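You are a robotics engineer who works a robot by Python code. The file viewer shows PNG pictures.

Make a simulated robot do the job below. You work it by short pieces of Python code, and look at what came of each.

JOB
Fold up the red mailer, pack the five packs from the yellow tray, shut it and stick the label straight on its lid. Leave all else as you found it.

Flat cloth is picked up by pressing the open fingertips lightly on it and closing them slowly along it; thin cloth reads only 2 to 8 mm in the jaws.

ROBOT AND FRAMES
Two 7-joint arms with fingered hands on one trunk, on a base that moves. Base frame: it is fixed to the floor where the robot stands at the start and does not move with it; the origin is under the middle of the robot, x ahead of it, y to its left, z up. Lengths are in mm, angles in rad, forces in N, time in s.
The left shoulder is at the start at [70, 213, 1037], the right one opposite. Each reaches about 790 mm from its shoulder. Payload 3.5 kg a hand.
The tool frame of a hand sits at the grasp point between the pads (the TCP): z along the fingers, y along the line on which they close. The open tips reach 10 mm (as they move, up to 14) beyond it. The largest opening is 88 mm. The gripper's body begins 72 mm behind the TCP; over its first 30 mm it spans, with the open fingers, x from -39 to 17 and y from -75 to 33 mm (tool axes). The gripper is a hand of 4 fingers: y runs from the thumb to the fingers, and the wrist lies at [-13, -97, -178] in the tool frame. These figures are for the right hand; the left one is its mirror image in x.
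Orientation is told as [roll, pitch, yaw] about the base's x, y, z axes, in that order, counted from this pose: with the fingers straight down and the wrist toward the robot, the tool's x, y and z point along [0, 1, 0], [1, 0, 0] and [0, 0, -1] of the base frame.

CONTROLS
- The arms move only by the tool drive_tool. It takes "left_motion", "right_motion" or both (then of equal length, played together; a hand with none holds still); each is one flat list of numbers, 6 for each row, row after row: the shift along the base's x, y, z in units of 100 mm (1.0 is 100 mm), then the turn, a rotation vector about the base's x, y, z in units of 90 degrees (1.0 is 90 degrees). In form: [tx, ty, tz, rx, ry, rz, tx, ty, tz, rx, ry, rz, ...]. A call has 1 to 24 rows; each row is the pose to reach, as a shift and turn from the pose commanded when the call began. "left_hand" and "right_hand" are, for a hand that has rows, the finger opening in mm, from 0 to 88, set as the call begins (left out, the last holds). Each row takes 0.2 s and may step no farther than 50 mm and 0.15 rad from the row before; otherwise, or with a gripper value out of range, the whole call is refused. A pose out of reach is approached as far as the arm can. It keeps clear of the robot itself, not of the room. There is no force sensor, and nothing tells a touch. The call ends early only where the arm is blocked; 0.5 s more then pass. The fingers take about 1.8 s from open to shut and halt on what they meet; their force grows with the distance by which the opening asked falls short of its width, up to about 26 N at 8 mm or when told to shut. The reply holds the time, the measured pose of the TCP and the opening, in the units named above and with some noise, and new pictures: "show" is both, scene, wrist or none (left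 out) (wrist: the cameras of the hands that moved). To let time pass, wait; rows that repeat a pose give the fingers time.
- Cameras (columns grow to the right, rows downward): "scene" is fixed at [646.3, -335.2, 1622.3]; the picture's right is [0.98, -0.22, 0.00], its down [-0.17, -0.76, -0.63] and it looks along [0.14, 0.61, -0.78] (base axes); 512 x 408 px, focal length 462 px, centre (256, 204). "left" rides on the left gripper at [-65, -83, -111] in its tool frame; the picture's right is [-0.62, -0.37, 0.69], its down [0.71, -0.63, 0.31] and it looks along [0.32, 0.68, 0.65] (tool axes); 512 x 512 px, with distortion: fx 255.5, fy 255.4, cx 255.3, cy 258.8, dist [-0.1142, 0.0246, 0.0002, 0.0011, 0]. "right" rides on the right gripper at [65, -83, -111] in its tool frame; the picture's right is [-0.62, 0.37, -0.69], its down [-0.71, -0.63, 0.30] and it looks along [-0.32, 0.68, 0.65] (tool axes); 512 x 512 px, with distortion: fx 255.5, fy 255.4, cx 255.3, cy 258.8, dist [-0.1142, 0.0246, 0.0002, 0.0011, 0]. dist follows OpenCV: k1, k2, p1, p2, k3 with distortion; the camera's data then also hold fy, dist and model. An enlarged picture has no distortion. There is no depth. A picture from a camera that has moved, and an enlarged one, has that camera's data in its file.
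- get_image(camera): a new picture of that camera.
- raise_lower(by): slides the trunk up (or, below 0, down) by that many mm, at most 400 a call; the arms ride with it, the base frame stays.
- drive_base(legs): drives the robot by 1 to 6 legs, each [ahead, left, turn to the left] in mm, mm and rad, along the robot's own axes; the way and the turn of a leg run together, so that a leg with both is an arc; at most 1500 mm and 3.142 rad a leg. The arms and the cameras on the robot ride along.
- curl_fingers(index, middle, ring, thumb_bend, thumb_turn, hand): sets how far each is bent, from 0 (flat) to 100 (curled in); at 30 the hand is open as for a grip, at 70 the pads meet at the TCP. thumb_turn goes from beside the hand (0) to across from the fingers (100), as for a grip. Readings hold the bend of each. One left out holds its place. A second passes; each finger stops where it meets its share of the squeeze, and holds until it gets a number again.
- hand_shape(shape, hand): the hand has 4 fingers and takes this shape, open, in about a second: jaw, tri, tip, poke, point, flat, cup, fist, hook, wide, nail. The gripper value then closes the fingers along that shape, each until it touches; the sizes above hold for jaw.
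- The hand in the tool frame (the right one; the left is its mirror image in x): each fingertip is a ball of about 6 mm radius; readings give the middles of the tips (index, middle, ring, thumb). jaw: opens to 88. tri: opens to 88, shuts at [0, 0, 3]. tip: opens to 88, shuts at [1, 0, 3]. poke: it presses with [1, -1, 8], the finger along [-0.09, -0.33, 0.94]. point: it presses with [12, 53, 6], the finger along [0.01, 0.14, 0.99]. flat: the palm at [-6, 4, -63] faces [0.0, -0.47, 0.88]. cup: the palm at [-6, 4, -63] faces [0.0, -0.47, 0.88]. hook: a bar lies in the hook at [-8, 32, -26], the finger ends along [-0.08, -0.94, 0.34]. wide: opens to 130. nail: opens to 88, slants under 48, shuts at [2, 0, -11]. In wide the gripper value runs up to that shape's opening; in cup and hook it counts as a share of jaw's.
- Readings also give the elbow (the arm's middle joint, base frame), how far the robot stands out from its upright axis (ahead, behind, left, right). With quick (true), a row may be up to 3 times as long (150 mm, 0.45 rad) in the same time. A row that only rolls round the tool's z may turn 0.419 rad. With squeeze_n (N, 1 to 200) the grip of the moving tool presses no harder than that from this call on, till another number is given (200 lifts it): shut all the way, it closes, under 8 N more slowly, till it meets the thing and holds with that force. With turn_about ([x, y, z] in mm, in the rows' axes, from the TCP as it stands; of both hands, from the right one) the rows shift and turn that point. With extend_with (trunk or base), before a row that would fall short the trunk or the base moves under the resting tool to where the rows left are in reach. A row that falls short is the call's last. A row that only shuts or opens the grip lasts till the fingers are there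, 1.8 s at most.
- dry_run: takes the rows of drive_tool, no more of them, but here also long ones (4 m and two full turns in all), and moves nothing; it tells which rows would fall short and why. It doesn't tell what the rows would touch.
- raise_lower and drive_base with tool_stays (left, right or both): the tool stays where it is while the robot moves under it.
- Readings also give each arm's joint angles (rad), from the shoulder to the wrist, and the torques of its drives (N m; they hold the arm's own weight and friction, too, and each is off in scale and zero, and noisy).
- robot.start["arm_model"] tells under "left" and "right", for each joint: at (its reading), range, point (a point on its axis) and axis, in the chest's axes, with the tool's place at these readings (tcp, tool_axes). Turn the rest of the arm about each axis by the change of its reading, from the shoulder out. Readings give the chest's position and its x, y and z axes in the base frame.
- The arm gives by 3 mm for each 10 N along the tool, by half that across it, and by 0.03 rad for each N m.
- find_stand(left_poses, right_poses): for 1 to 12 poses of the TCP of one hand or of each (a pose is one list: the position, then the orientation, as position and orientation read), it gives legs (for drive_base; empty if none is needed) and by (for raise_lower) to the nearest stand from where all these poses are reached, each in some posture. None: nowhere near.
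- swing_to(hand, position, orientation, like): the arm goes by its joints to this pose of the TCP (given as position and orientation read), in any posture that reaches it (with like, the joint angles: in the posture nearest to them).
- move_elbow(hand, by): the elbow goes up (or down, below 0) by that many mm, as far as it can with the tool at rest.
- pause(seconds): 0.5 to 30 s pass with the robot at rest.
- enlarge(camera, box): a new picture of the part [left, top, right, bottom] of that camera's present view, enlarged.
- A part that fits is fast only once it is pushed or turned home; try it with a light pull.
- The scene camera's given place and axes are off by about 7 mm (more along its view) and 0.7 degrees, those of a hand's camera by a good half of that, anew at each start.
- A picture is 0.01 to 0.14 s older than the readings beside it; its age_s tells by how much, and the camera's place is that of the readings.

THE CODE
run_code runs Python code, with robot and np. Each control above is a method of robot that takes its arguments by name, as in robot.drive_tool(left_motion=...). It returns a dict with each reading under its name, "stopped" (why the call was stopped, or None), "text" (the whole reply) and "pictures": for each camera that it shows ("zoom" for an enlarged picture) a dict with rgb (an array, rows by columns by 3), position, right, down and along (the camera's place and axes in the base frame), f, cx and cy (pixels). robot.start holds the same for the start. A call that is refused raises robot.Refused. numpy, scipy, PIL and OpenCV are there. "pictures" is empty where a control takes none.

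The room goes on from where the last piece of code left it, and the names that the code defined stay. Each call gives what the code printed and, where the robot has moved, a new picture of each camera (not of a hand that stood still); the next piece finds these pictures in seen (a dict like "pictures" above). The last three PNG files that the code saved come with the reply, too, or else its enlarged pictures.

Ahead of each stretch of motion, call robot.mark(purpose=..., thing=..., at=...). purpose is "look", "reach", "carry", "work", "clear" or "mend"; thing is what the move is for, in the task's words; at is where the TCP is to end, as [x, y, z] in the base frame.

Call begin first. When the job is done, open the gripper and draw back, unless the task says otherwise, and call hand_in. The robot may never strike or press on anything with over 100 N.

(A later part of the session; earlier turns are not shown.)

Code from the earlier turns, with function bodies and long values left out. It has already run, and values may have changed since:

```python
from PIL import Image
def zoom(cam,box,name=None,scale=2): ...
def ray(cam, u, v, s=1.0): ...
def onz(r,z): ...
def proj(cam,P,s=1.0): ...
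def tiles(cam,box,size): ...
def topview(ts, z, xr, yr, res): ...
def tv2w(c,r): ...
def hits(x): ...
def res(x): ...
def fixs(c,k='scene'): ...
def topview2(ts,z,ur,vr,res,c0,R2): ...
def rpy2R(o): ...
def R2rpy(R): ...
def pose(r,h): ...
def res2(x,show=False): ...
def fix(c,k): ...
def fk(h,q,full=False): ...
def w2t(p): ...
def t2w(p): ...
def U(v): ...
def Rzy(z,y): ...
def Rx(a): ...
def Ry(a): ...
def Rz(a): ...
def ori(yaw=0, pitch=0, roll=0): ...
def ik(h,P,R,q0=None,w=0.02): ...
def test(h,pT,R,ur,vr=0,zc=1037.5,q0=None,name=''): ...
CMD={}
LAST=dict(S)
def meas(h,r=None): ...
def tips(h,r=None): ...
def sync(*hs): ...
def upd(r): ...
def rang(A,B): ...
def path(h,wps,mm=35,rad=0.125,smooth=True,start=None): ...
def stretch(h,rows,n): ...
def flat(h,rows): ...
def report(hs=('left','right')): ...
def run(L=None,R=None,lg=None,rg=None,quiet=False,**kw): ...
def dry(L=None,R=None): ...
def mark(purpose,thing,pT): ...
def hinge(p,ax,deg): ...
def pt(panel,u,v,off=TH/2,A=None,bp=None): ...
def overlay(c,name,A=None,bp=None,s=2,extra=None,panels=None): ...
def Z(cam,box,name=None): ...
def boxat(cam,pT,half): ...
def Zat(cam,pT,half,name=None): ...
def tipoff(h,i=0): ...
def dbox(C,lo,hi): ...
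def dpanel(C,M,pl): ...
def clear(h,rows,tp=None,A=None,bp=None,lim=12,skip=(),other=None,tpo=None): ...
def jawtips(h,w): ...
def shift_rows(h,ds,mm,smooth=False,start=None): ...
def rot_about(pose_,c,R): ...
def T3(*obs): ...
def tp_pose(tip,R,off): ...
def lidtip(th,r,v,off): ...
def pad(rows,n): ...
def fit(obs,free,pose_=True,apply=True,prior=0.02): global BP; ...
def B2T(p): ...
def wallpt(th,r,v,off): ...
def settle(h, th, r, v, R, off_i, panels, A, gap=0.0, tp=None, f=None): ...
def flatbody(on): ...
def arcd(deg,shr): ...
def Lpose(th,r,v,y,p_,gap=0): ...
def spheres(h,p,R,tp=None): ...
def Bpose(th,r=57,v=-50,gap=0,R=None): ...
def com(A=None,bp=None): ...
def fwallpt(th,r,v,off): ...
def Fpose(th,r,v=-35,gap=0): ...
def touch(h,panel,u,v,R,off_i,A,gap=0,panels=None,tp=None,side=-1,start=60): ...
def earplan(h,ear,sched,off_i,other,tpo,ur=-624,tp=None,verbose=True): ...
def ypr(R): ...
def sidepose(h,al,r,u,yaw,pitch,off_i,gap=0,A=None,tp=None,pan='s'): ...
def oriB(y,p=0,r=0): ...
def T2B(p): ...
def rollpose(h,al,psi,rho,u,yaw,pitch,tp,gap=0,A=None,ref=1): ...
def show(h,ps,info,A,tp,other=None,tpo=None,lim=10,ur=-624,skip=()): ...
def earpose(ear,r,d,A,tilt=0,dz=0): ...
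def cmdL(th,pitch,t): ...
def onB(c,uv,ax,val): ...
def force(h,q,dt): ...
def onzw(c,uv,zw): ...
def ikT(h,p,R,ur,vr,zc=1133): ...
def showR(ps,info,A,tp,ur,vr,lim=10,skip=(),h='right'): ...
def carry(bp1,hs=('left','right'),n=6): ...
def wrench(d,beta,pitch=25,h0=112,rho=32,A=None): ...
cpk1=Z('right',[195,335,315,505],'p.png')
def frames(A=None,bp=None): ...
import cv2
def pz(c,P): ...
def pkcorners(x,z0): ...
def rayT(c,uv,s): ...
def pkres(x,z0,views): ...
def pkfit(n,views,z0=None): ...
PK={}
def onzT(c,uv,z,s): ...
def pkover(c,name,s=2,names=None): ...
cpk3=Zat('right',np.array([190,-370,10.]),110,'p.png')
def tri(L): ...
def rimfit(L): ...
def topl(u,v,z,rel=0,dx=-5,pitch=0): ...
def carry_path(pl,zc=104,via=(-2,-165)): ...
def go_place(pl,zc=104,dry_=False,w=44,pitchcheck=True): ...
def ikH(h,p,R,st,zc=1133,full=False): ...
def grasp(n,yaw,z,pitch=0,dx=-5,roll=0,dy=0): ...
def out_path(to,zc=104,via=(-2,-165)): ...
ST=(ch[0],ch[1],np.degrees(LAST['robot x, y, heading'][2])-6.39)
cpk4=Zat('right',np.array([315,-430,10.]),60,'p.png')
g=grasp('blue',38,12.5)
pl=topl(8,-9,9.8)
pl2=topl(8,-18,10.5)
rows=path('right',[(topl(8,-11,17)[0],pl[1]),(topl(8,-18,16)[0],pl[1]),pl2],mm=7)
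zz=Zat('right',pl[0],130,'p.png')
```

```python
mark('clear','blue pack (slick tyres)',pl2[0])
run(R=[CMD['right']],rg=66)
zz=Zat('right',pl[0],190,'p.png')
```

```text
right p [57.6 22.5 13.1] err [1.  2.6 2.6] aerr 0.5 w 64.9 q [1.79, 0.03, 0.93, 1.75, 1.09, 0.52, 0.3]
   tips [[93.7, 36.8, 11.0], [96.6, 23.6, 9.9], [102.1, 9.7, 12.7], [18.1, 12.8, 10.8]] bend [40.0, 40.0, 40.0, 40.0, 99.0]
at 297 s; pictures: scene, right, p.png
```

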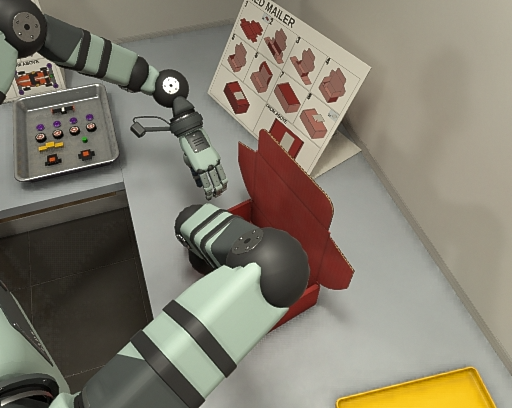

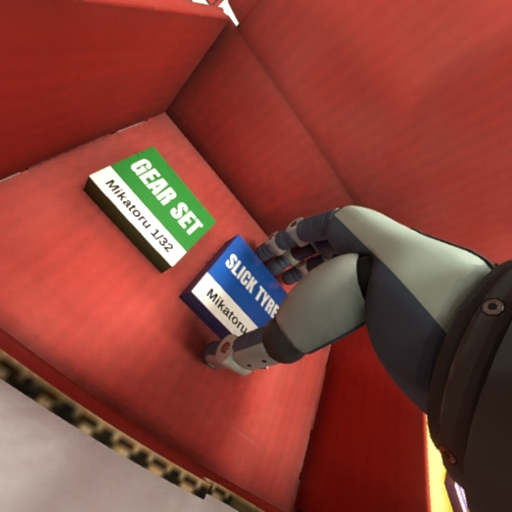

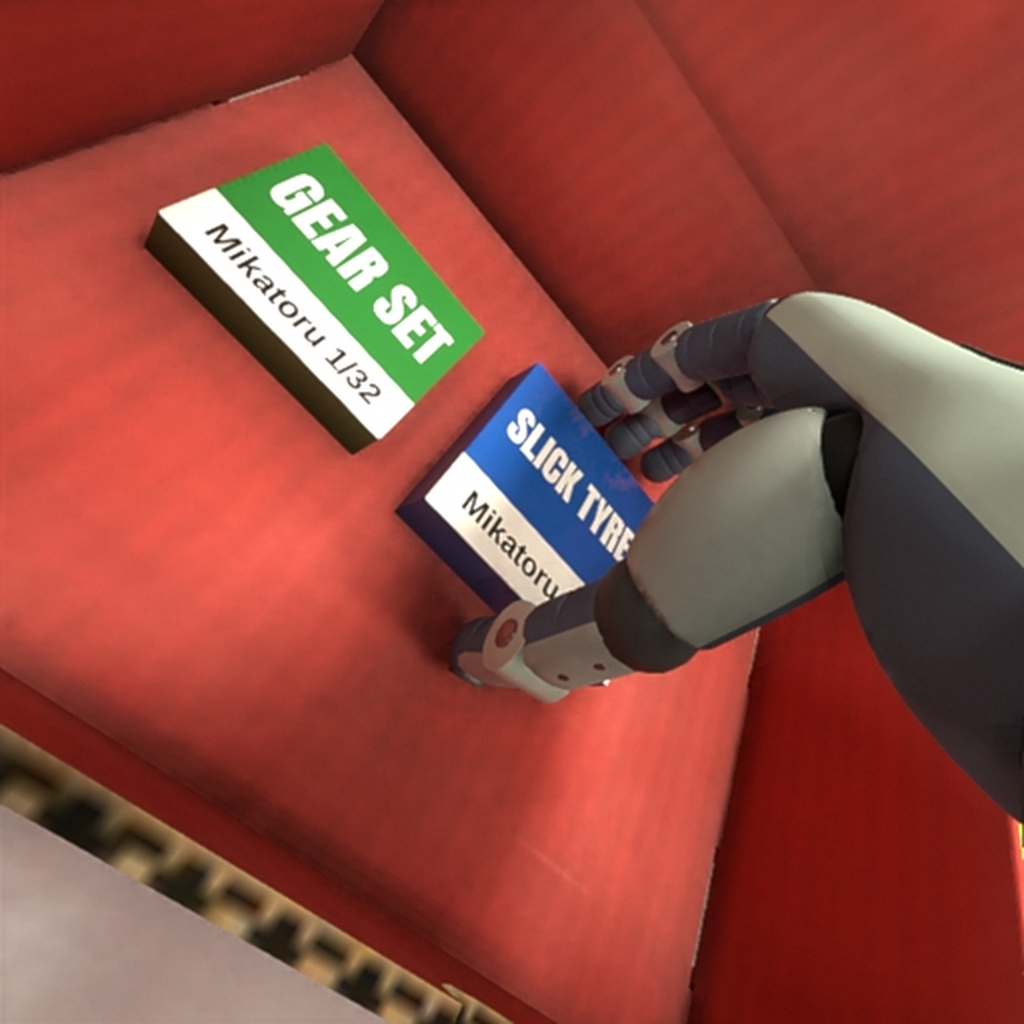

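```python
print([T2B(onzT(zz,uv,14.7,2))[:2].round().tolist() for uv in [(327,143),(158,211),(378,439),(485,331)]],[T2B(onzT(zz,uv,14.7,2))[:2].round().tolist() for uv in [(540,363),(425,499),(609,683)]])
g=grasp('purple',-26.6,12.3,dx=-12);hov=(g[0]+[0,0,36],g[1])
W=out_path(hov);W[3]=(W[3][0]+[0,0,22],W[3][1])
clear('right',path('right',W,mm=10)[2:],tp=jawtips('right',60),lim=14,other=CMD['left'],skip=('base','table'))
rows=path('right',W,mm=44,rad=0.13);print(len(rows),ikH('right',*g,ST))
mark('reach','purple pack (rollers)',g[0])
run(R=rows[:1],quiet=True) if False else None
run(R=rows,rg=60)
cr1=fix(robot.get_image(camera='right')['pictures']['right'],'right');pkover(cr1,'r.png',names=['purple','orange','black'])
c1=Zat('scene',pt('base',0,0)+[0,0,20],80,'s.png')
```

```text
[[33.0, 90.0], [-12.0, 92.0], [-14.0, 35.0], [32.0, 34.0]] [[40.0, 17.0], [-16.0, 19.0], [-17.0, -47.0]]
right 50 rows; near: {}
12 0/0.73
right p [ 199.1 -404.2   48.4] err [ 1.4 -0.6  0.1] aerr 0.6 w 60.9 q [2.17, 1.17, 0.55, 1.8, 0.93, 0.52, -0.21]
   tips [[233.3, -415.1, 44.4], [226.6, -427.9, 45.3], [222.4, -441.2, 47.2], [166.5, -388.8, 45.7]] bend [43.0, 43.0, 42.0, 42.0, 99.0]
at 300 s; pictures: scene, right, r.png, s.png
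```

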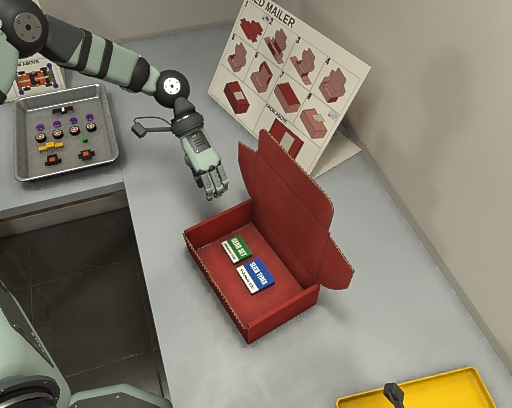

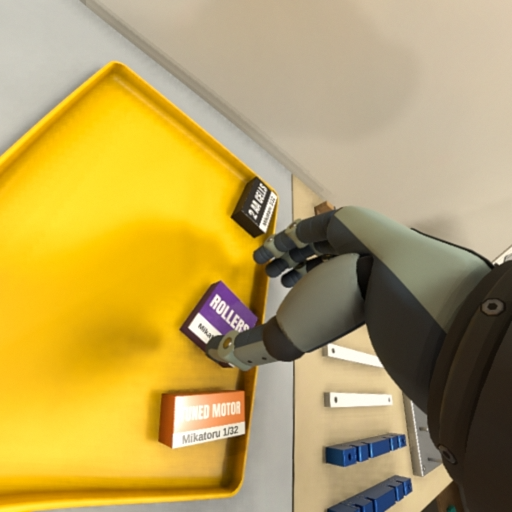

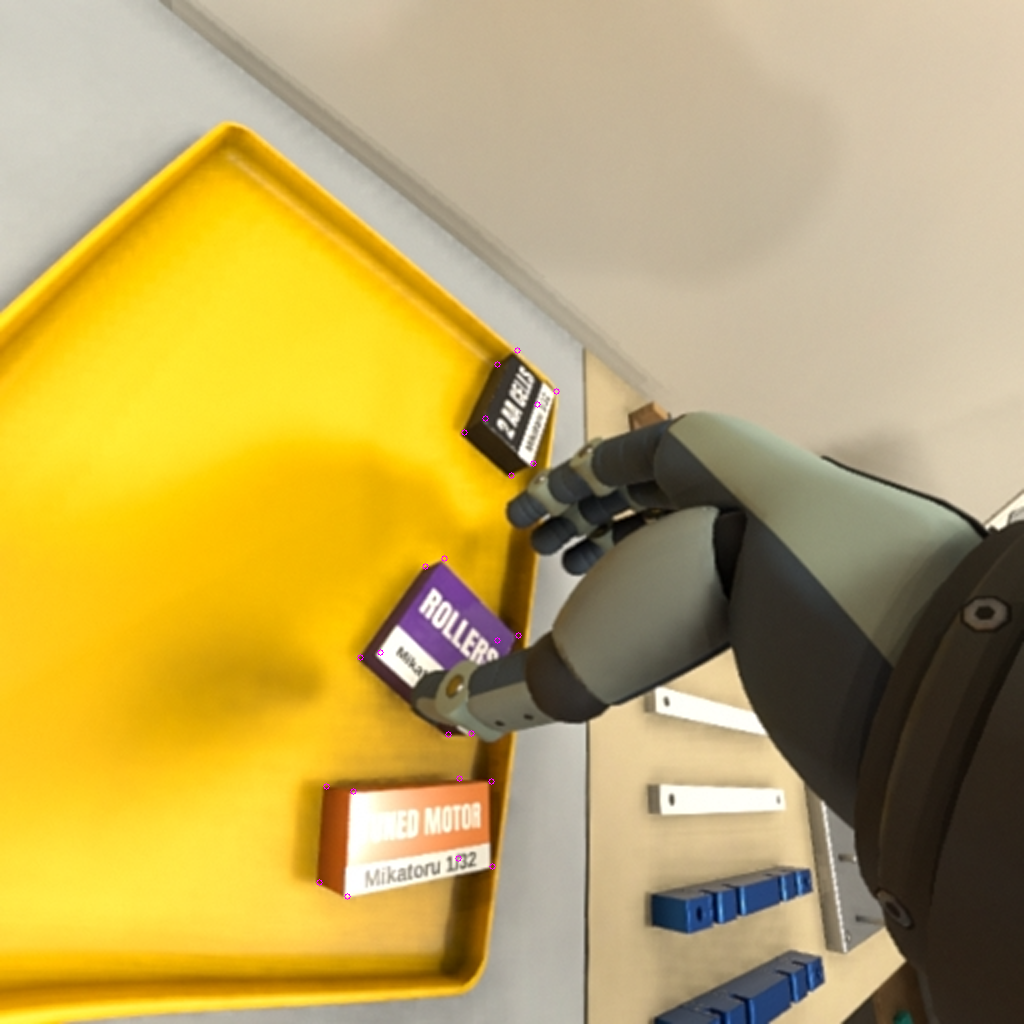

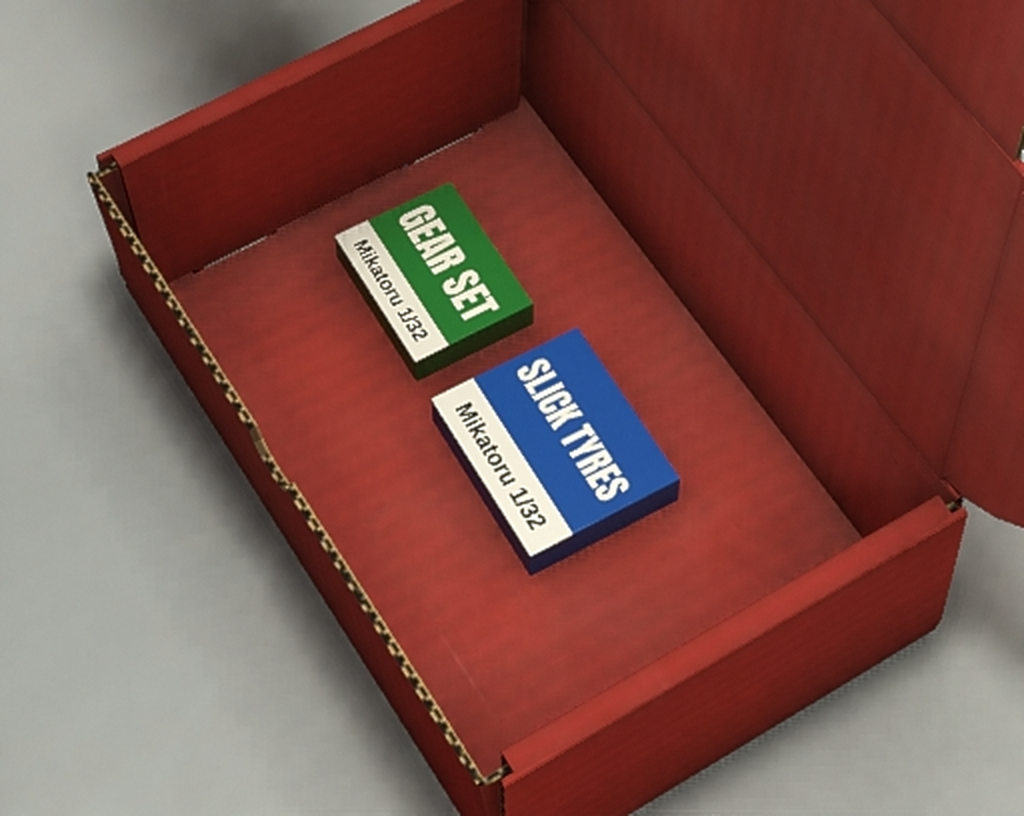

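```python
g=(g[0]+[-1.5,1.5,1.0],g[1])
run(R=path('right',[g],mm=18),rg=56)
run(R=[g],rg=0,squeeze_n=12)
zz=Zat('right',g[0],110,'p.png')
```

```text
right p [ 197.1 -400.    15. ] err [0.9 2.1 1.7] aerr 0.7 w 58.2 q [2.06, 1.13, 0.53, 1.77, 0.83, 0.55, -0.19]
   tips [[229.9, -410.1, 11.5], [223.3, -423.1, 11.8], [218.0, -435.1, 15.2], [165.7, -384.5, 11.9]] bend [44.0, 45.0, 45.0, 43.0, 99.0]
right p [ 197.2 -400.1   15. ] err [0.9 2.  1.7] aerr 0.7 w 39.2 q [2.06, 1.13, 0.53, 1.77, 0.83, 0.55, -0.19]
   tips [[220.4, -406.3, 11.7], [215.1, -418.9, 12.3], [209.5, -432.0, 14.6], [171.6, -386.8, 11.5]] bend [54.0, 54.0, 54.0, 51.0, 100.0]
at 303 s; pictures: scene, right, p.png
```

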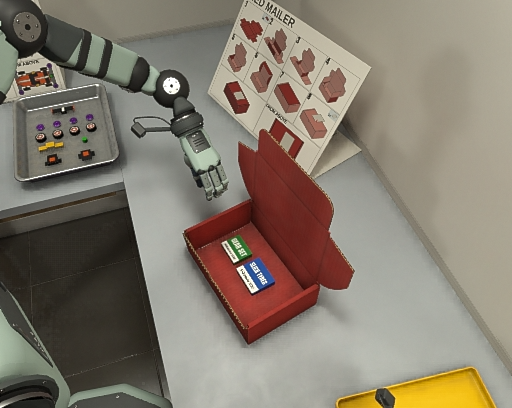

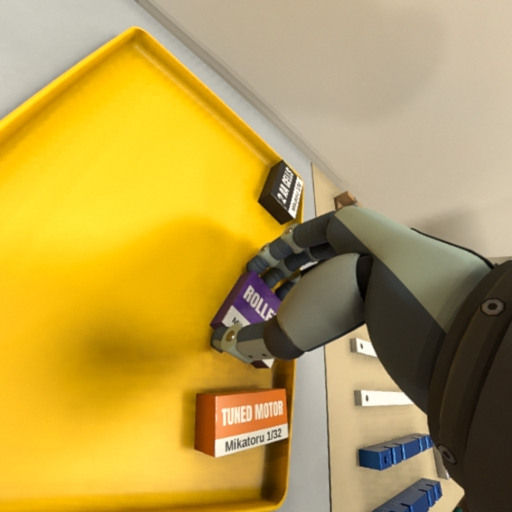

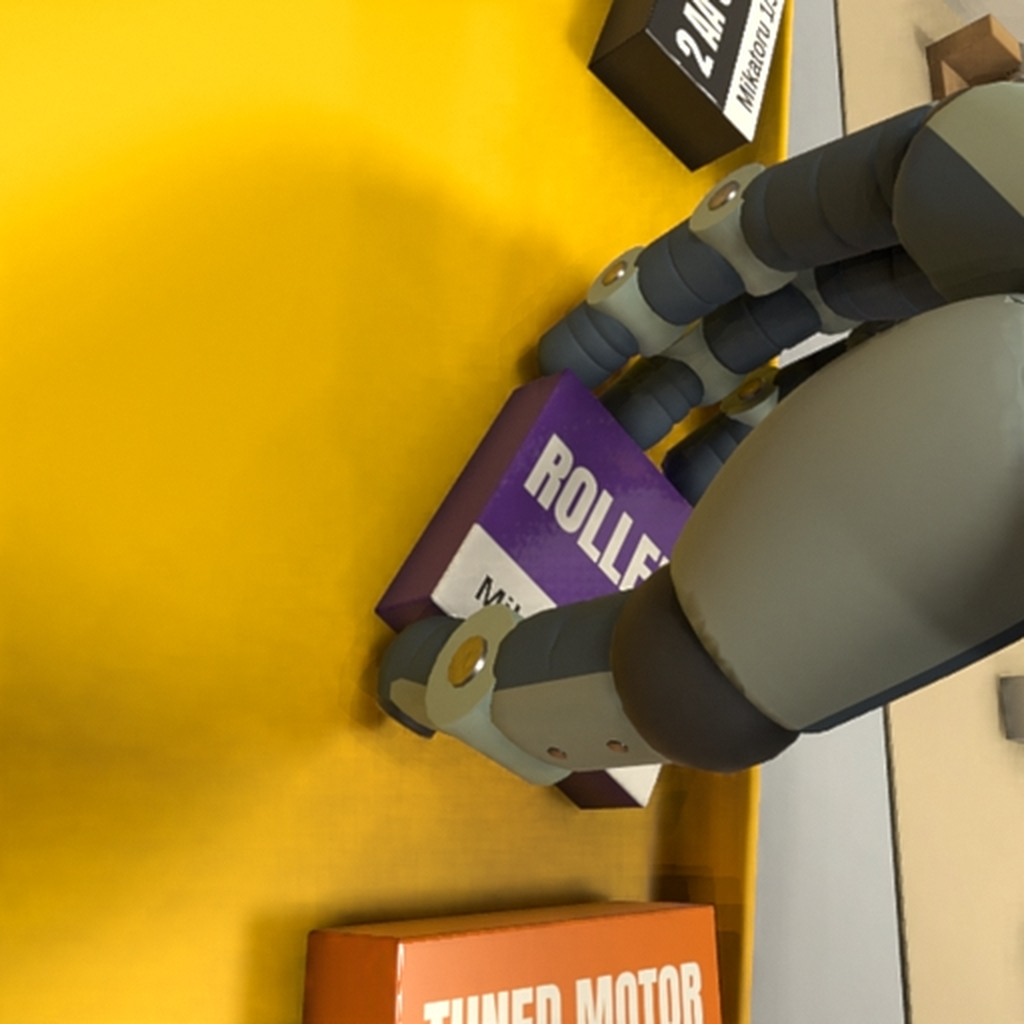

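```python
p,R=meas('right')
print([(R.T@(onzT(zz,uv,17,2)-p)).round(1).tolist() for uv in [(566,369),(431,597),(645,807)]])
pl=(B2T(np.array([8,-65.5,10.2])),oriB(0))
rows=go_place(pl,w=44)
mark('carry','purple pack (rollers)',pl[0])
run(R=rows[:-1]+[(pl[0]+[0,0,13],pl[1])]) if False else run(R=rows[:-1])
print(T2B(meas('right')[0]))
zz=Zat('right',pl[0],130,'p.png')
```

```text
[[4.0, 19.9, -1.9], [4.7, -23.6, -2.0], [-39.6, -24.4, -2.2]]
right 50 rows; near: {'tR': (11.8, 'k3', 49), 'iR': (11.8, 'k3', 49)}
right p [ 69.8 -30.2  28.2] err [1.2 1.1 5. ] aerr 0.7 w 35.6 q [1.88, 0.18, 0.86, 1.93, 1.03, 0.55, 0.29]
   tips [[91.0, -19.1, 24.6], [94.0, -33.0, 24.7], [97.0, -47.0, 28.4], [42.1, -36.6, 25.3]] bend [54.0, 55.0, 55.0, 53.0, 100.0]
[  9.4 -64.7  28.2]
at 306 s; pictures: scene, right, p.png
```

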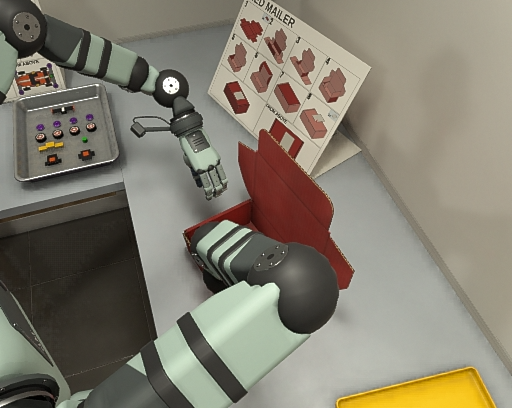

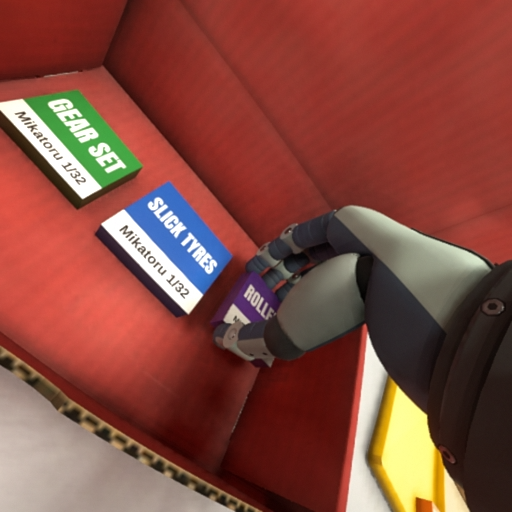

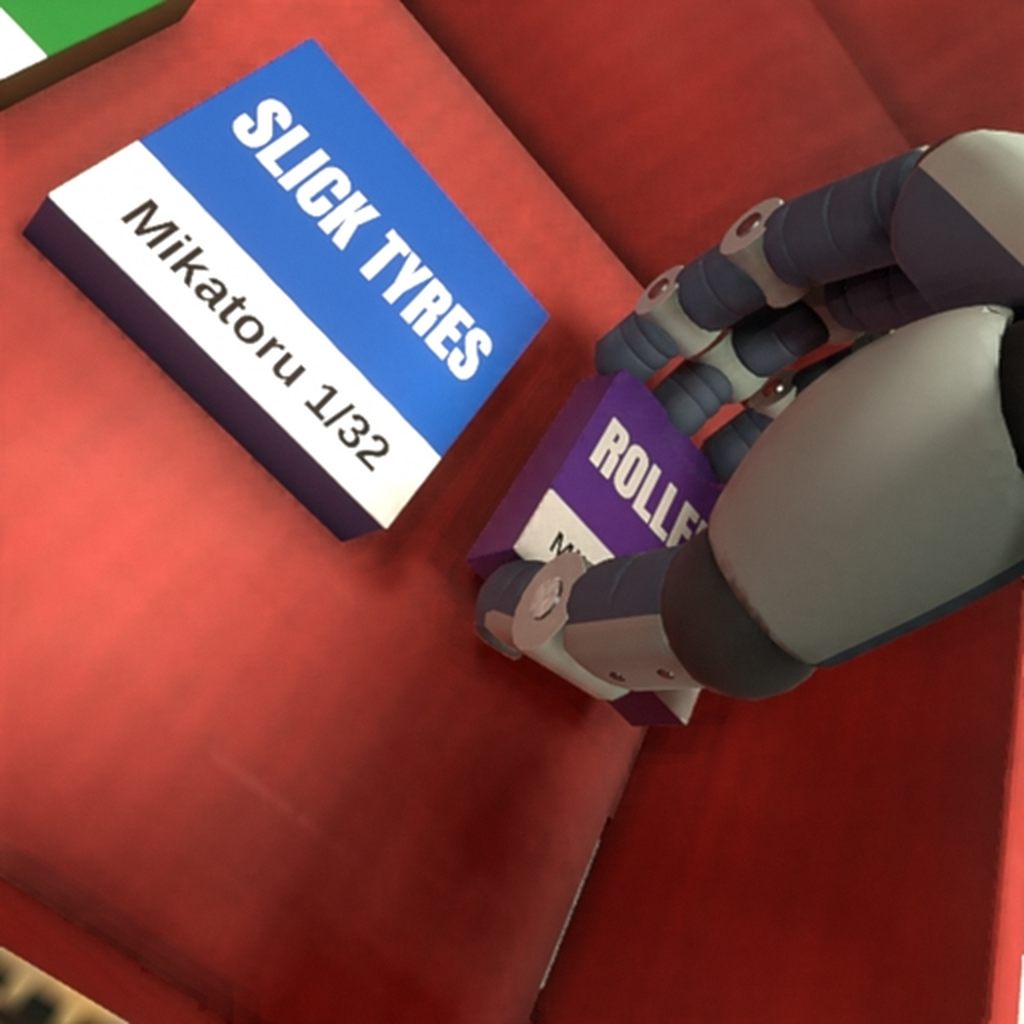

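```python
print([T2B(onzT(zz,uv,14.7,2))[:2].round().tolist() for uv in [(548,317),(386,529),(312,39),(49,193)]])
pl=(B2T(np.array([7,-61.5,9.0])),oriB(0))
run(R=path('right',[pl],mm=8))
mark('clear','purple pack (rollers)',pl[0])
run(R=[pl],rg=54)
zz=Zat('right',pl[0],130,'p.png')
```

```text
[[36.0, -47.0], [-18.0, -46.0], [38.0, 17.0], [-16.0, 20.0]]
right p [ 67.2 -26.7  14.5] err [0.5 0.9 5.5] aerr 0.5 w 35.6 q [1.85, 0.15, 0.84, 1.9, 1.02, 0.57, 0.29]
   tips [[88.4, -15.7, 10.9], [91.3, -29.6, 11.0], [94.3, -43.6, 14.6], [39.5, -33.0, 11.6]] bend [54.0, 55.0, 55.0, 53.0, 100.0]
right p [ 66.8 -25.6  13.2] err [0.1 2.  4.2] aerr 0.5 w 56.3 q [1.85, 0.15, 0.84, 1.9, 1.01, 0.57, 0.29]
   tips [[96.9, -13.1, 9.9], [100.5, -26.9, 10.1], [104.7, -41.0, 13.3], [32.9, -33.7, 10.0]] bend [45.0, 45.0, 46.0, 45.0, 100.0]
at 308 s; pictures: scene, right, p.png
```

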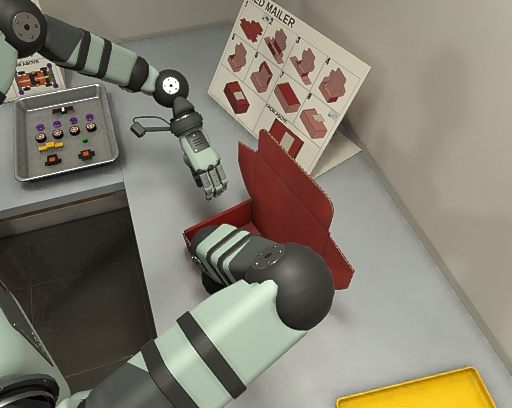

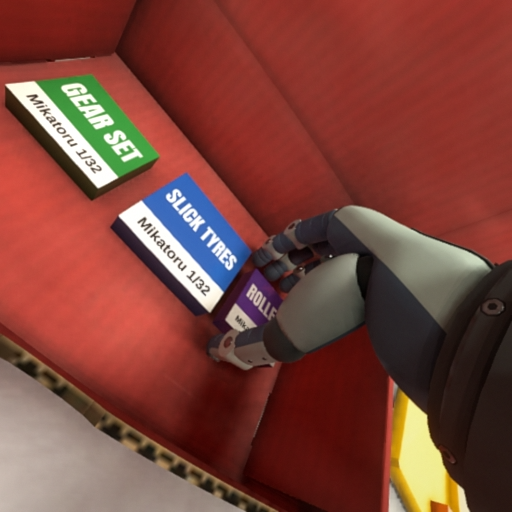

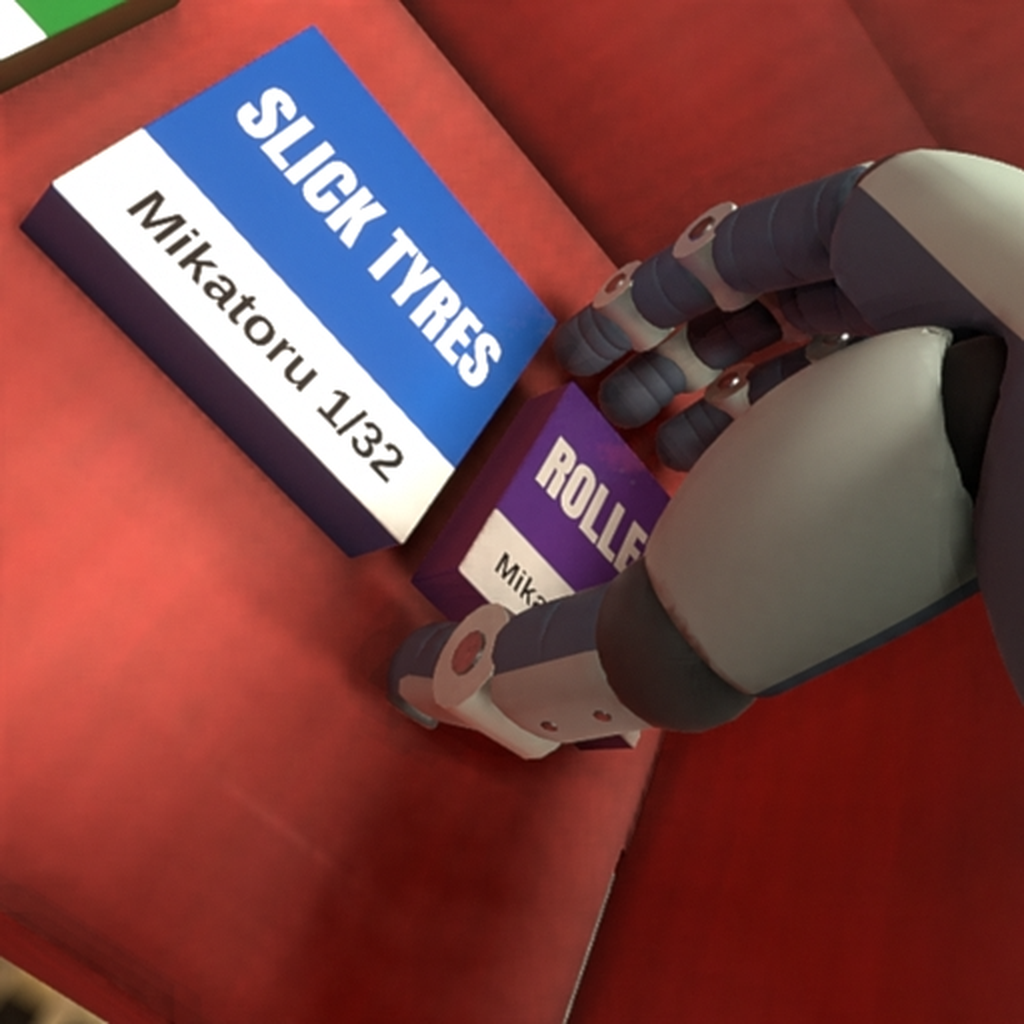

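```python
g=grasp('orange',6.5,15.5,dx=-7);hov=(g[0]+[0,0,36],g[1])
W=out_path(hov);W[3]=(W[3][0]+[8,0,26],W[3][1])
clear('right',path('right',W,mm=10)[2:],tp=jawtips('right',52),lim=20,other=CMD['left'],skip=('base','table'))
rows=path('right',W,mm=44,rad=0.13);print(len(rows),ikH('right',*g,ST))
mark('reach','orange pack (tuned motor)',g[0])
run(R=rows,rg=50)
e=meas('right')[0]-CMD['right'][0];g=(g[0]-[e[0],e[1],0],g[1])
run(R=path('right',[g],mm=18),rg=42)
run(R=[g],rg=0,squeeze_n=12)
zz=Zat('right',g[0],110,'p.png')
```

```text
right 46 rows; near: {'tR': (15.3, 'm1', 10), 'iR': (15.3, 'm1', 10), 'sR': (16.4, 'm1', 11)}
12 0/0.51
right p [ 133.6 -398.6   54.5] err [1.2 1.7 3. ] aerr 0.5 w 50.0 q [2.42, 1.8, 0.65, 2.04, 0.96, 0.5, -1.19]
   tips [[163.4, -389.2, 50.2], [165.4, -404.0, 50.4], [168.5, -417.7, 54.3], [102.6, -402.7, 52.2]] bend [47.0, 47.0, 47.0, 47.0, 100.0]
right p [ 131.3 -399.9   18.4] err [0.2 2.  2.9] aerr 0.4 w 42.1 q [2.39, 1.78, 0.51, 2.0, 0.76, 0.52, -1.27]
   tips [[156.6, -391.7, 15.5], [158.2, -405.3, 15.5], [162.0, -419.1, 17.8], [102.8, -403.2, 16.4]] bend [52.0, 51.0, 50.0, 51.0, 100.0]
right p [ 131.4 -399.9   18.8] err [0.3 2.  3.3] aerr 0.4 w 21.6 q [2.39, 1.78, 0.51, 2.0, 0.76, 0.52, -1.27]
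   tips [[146.4, -392.8, 15.9], [147.7, -407.5, 15.8], [148.0, -420.9, 18.0], [113.7, -400.9, 16.7]] bend [61.0, 62.0, 63.0, 60.0, 100.0]
at 315 s; pictures: scene, right, p.png
```

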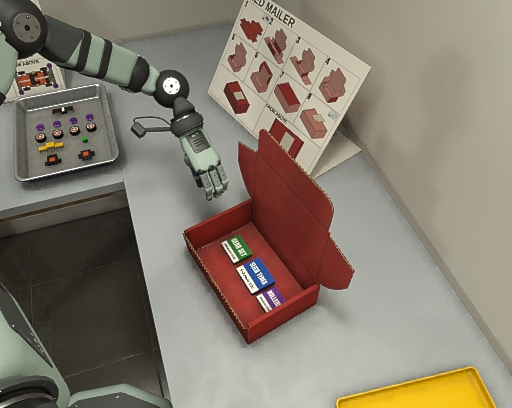

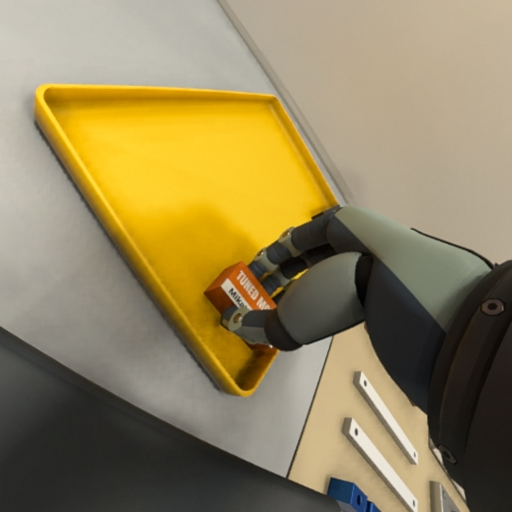

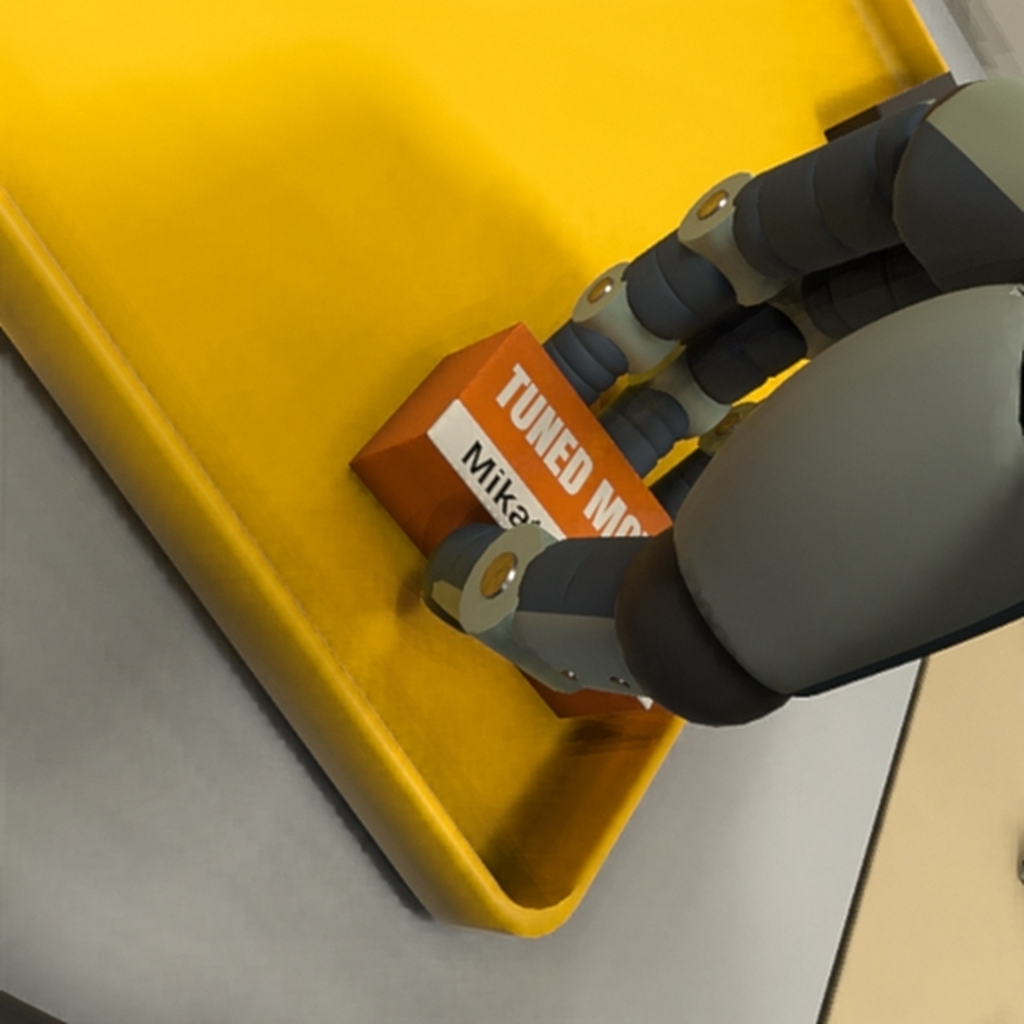

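```python
pl=(B2T(np.array([9,65,25.5])),oriB(0))
W=carry_path(pl,zc=108);W[1]=(W[1][0]+[12,0,8],W[1][1])
rows=path('right',W,mm=42,rad=0.13);rows+=path('right',[pl],mm=13,start=rows[-1])
clear('right',path('right',W+[pl],mm=10)[3:],tp=jawtips('right',26),lim=25,other=CMD['left'],skip=('base','table'))
mark('carry','orange pack (tuned motor)',pl[0])
run(R=rows)
zz=Zat('right',pl[0],130,'p.png')
```

```text
right 58 rows; near: {'tray': (21.4, 'm1', 0), 'sR': (22.8, 'm1', 34), 'tR': (22.5, 'm1', 34), 'iR': (22.5, 'm1', 34)}
right p [40.4 98.7 29.2] err [0.6 2.7 3.7] aerr 0.4 w 20.8 q [1.83, -0.23, 0.91, 1.5, 1.08, 0.32, 0.34]
   tips [[54.5, 107.6, 26.4], [56.8, 92.4, 25.9], [57.7, 79.8, 28.1], [22.9, 95.8, 27.0]] bend [62.0, 63.0, 64.0, 59.0, 100.0]
at 318 s; pictures: scene, right, p.png
```

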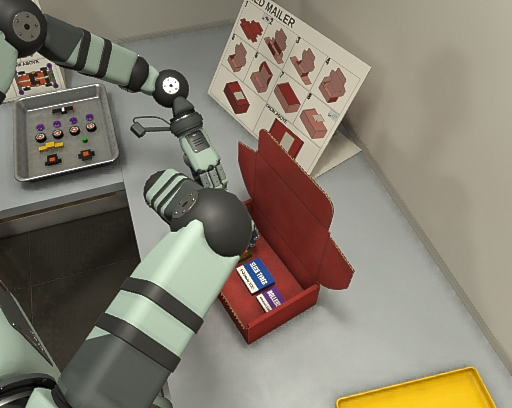

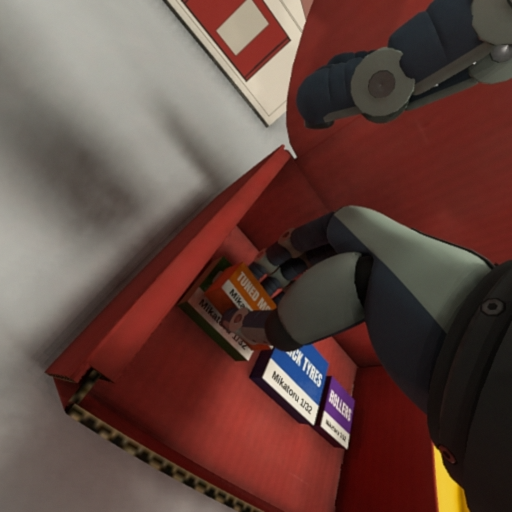

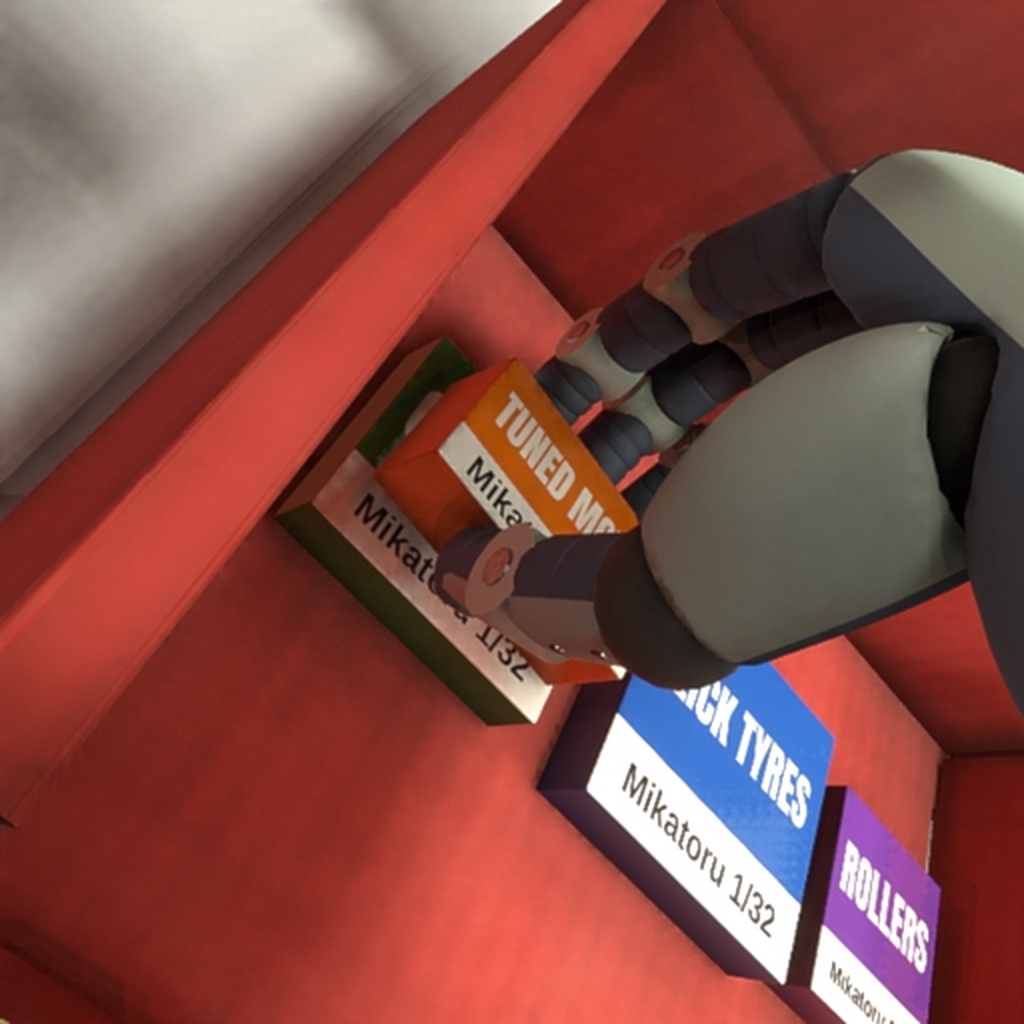

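```python
mark('clear','orange pack (tuned motor)',pl[0])
run(R=[CMD['right']],rg=40)
V4=(cpk4,2,{0:(386,449),1:(729,376),2:(765,683),3:(403,821)},{0:(288,441),1:(637,373),3:(301,793)})
PK['black']=pkfit('black',[V4],4.5)
T_,B_=pkcorners(PK['black'],4.5);print(T_.round(1))
for z in (15,17,19):
    print(z,'outer',[onzT(cpk4,uv,z,2)[:2].round(1).tolist() for uv in [(365,1022),(560,880),(760,738)]],'back outer',[onzT(cpk4,uv,z,2)[:2].round(1).tolist() for uv in [(710,215),(745,400),(790,600)]])
im=cv2.resize(cpk4['rgb'],None,fx=2,fy=2,interpolation=cv2.INTER_CUBIC)[560:1024,200:850].astype(float)
Image.fromarray(cv2.resize(np.clip((im-60)*1.5,0,255).astype(np.uint8),None,fx=1.6,fy=1.6)).save('a.png')
rimfit([(cpk1,(765,290)),(cpk1,(738,480)),(cpk1,(707,700)),(cpk3,(1020,672)),(cpk3,(800,829)),(cpk3,(540,1018)),(cpk4,(365,1022)),(cpk4,(560,880))])
```

```text
right p [41.2 95.1 27.5] err [ 1.4 -0.9  2. ] aerr 0.4 w 40.0 q [1.82, -0.22, 0.92, 1.5, 1.08, 0.33, 0.34]
   tips [[65.4, 106.1, 24.5], [67.0, 91.4, 24.7], [72.3, 78.8, 26.6], [14.7, 88.5, 24.8]] bend [52.0, 52.0, 52.0, 52.0, 100.0]
black [ 313.3 -436.9   74.8   55.9   31.8   15.5] rms 0.09
[[ 290.5 -414.2   20. ]
 [ 344.5 -428.9   20. ]
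 [ 336.1 -459.6   20. ]
 [ 282.2 -444.9   20. ]]
15 outer [[276.3, -460.2], [303.6, -463.2], [338.3, -467.3]] back outer [[354.3, -413.1], [351.4, -434.7], [349.7, -457.5]]
17 outer [[275.0, -458.9], [302.0, -461.9], [336.2, -466.0]] back outer [[352.0, -412.3], [349.2, -433.7], [347.5, -456.3]]
19 outer [[273.6, -457.6], [300.3, -460.6], [334.1, -464.6]] back outer [[349.7, -411.6], [346.9, -432.7], [345.3, -455.0]]
[-449.9   -0.1   17.6] [-0.1  0.1  0.   0.7  0.5 -0.1 -0.5 -0.6]
at 320 s; pictures: scene, right, a.png
```

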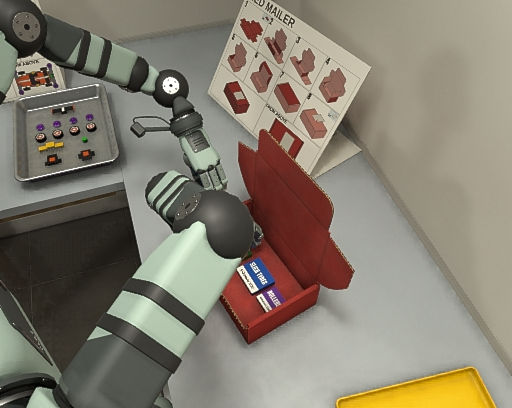

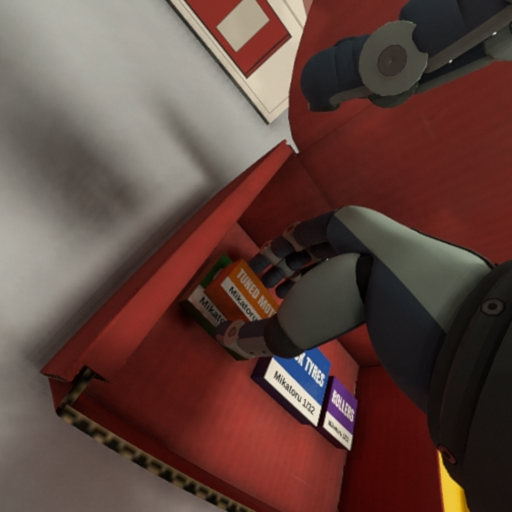

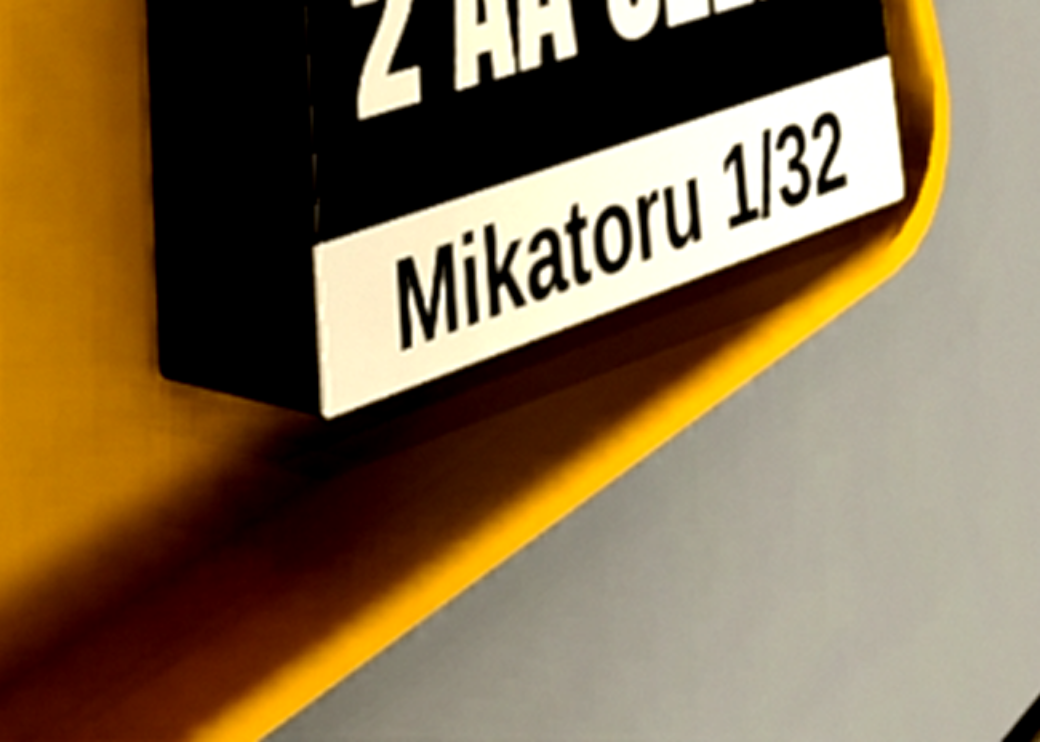

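```python
tpK=jawtips('right',42);RK=ori(73,0,-10)
hov=tp_pose([289,-453,34],RK,tpK[3]);print(hov[0],ikH('right',*hov,ST,1130),ikH('right',*tp_pose([291,-448,13],RK,tpK[3]),ST,1130))
W=out_path((hov[0]+[-8,4,22],RK));W[3]=(W[3][0]+[0,0,14],W[3][1]);W.append(hov)
clear('right',path('right',W,mm=10)[2:],tp=tpK,lim=20,other=CMD['left'],skip=('base','table'))
rows=path('right',W,mm=44,rad=0.13);dry(R=rows)
```

```text
[ 296.8 -426.6   35.6] 0/0.53 0/0.46
right 65 rows; near: {'tR': (18.6, 'm1', 19), 'iR': (18.6, 'm1', 19), 'sR': (19.2, 'm1', 20), 'tray': (4.2, 'i1', 64)}
16 rows: every row is in reach
right fingertips at the last pose, as now bent (base frame): [[1039.0, -273.0, 816.0], [1053.0, -276.0, 818.0], [1066.0, -277.0, 822.0], [1034.0, -326.0, 816.0]]
at 320 s; pictures: scene
```

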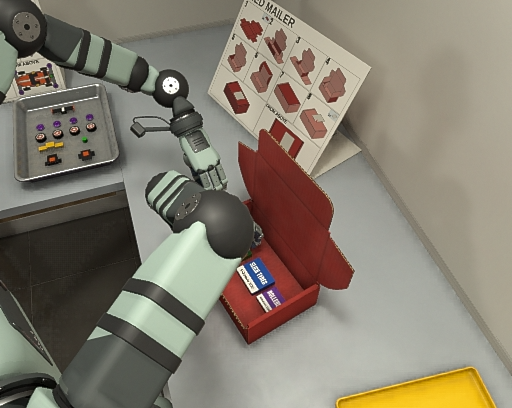

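```python
mark('reach','black pack (2 AA cells)',hov[0])
run(R=rows,rg=43)
zz=Zat('right',np.array([298,-440,20.]),75,'p.png')
print(LAST['right_fingertips'])
```

```text
right p [ 298.  -425.3   40. ] err [1.2 1.3 4.4] aerr 0.4 w 43.1 q [1.62, 0.98, 0.68, 0.67, 0.09, -0.97, -1.96]
   tips [[301.7, -397.5, 35.6], [314.6, -402.1, 38.6], [327.6, -404.9, 43.3], [290.3, -451.6, 36.9]] bend [51.0, 51.0, 50.0, 51.0, 100.0]
[[5.1, 27.7, 3.7], [-8.9, 27.0, 3.0], [-22.7, 28.1, 0.7], [0.3, -27.4, 3.0]]
at 325 s; pictures: scene, right, p.png
```

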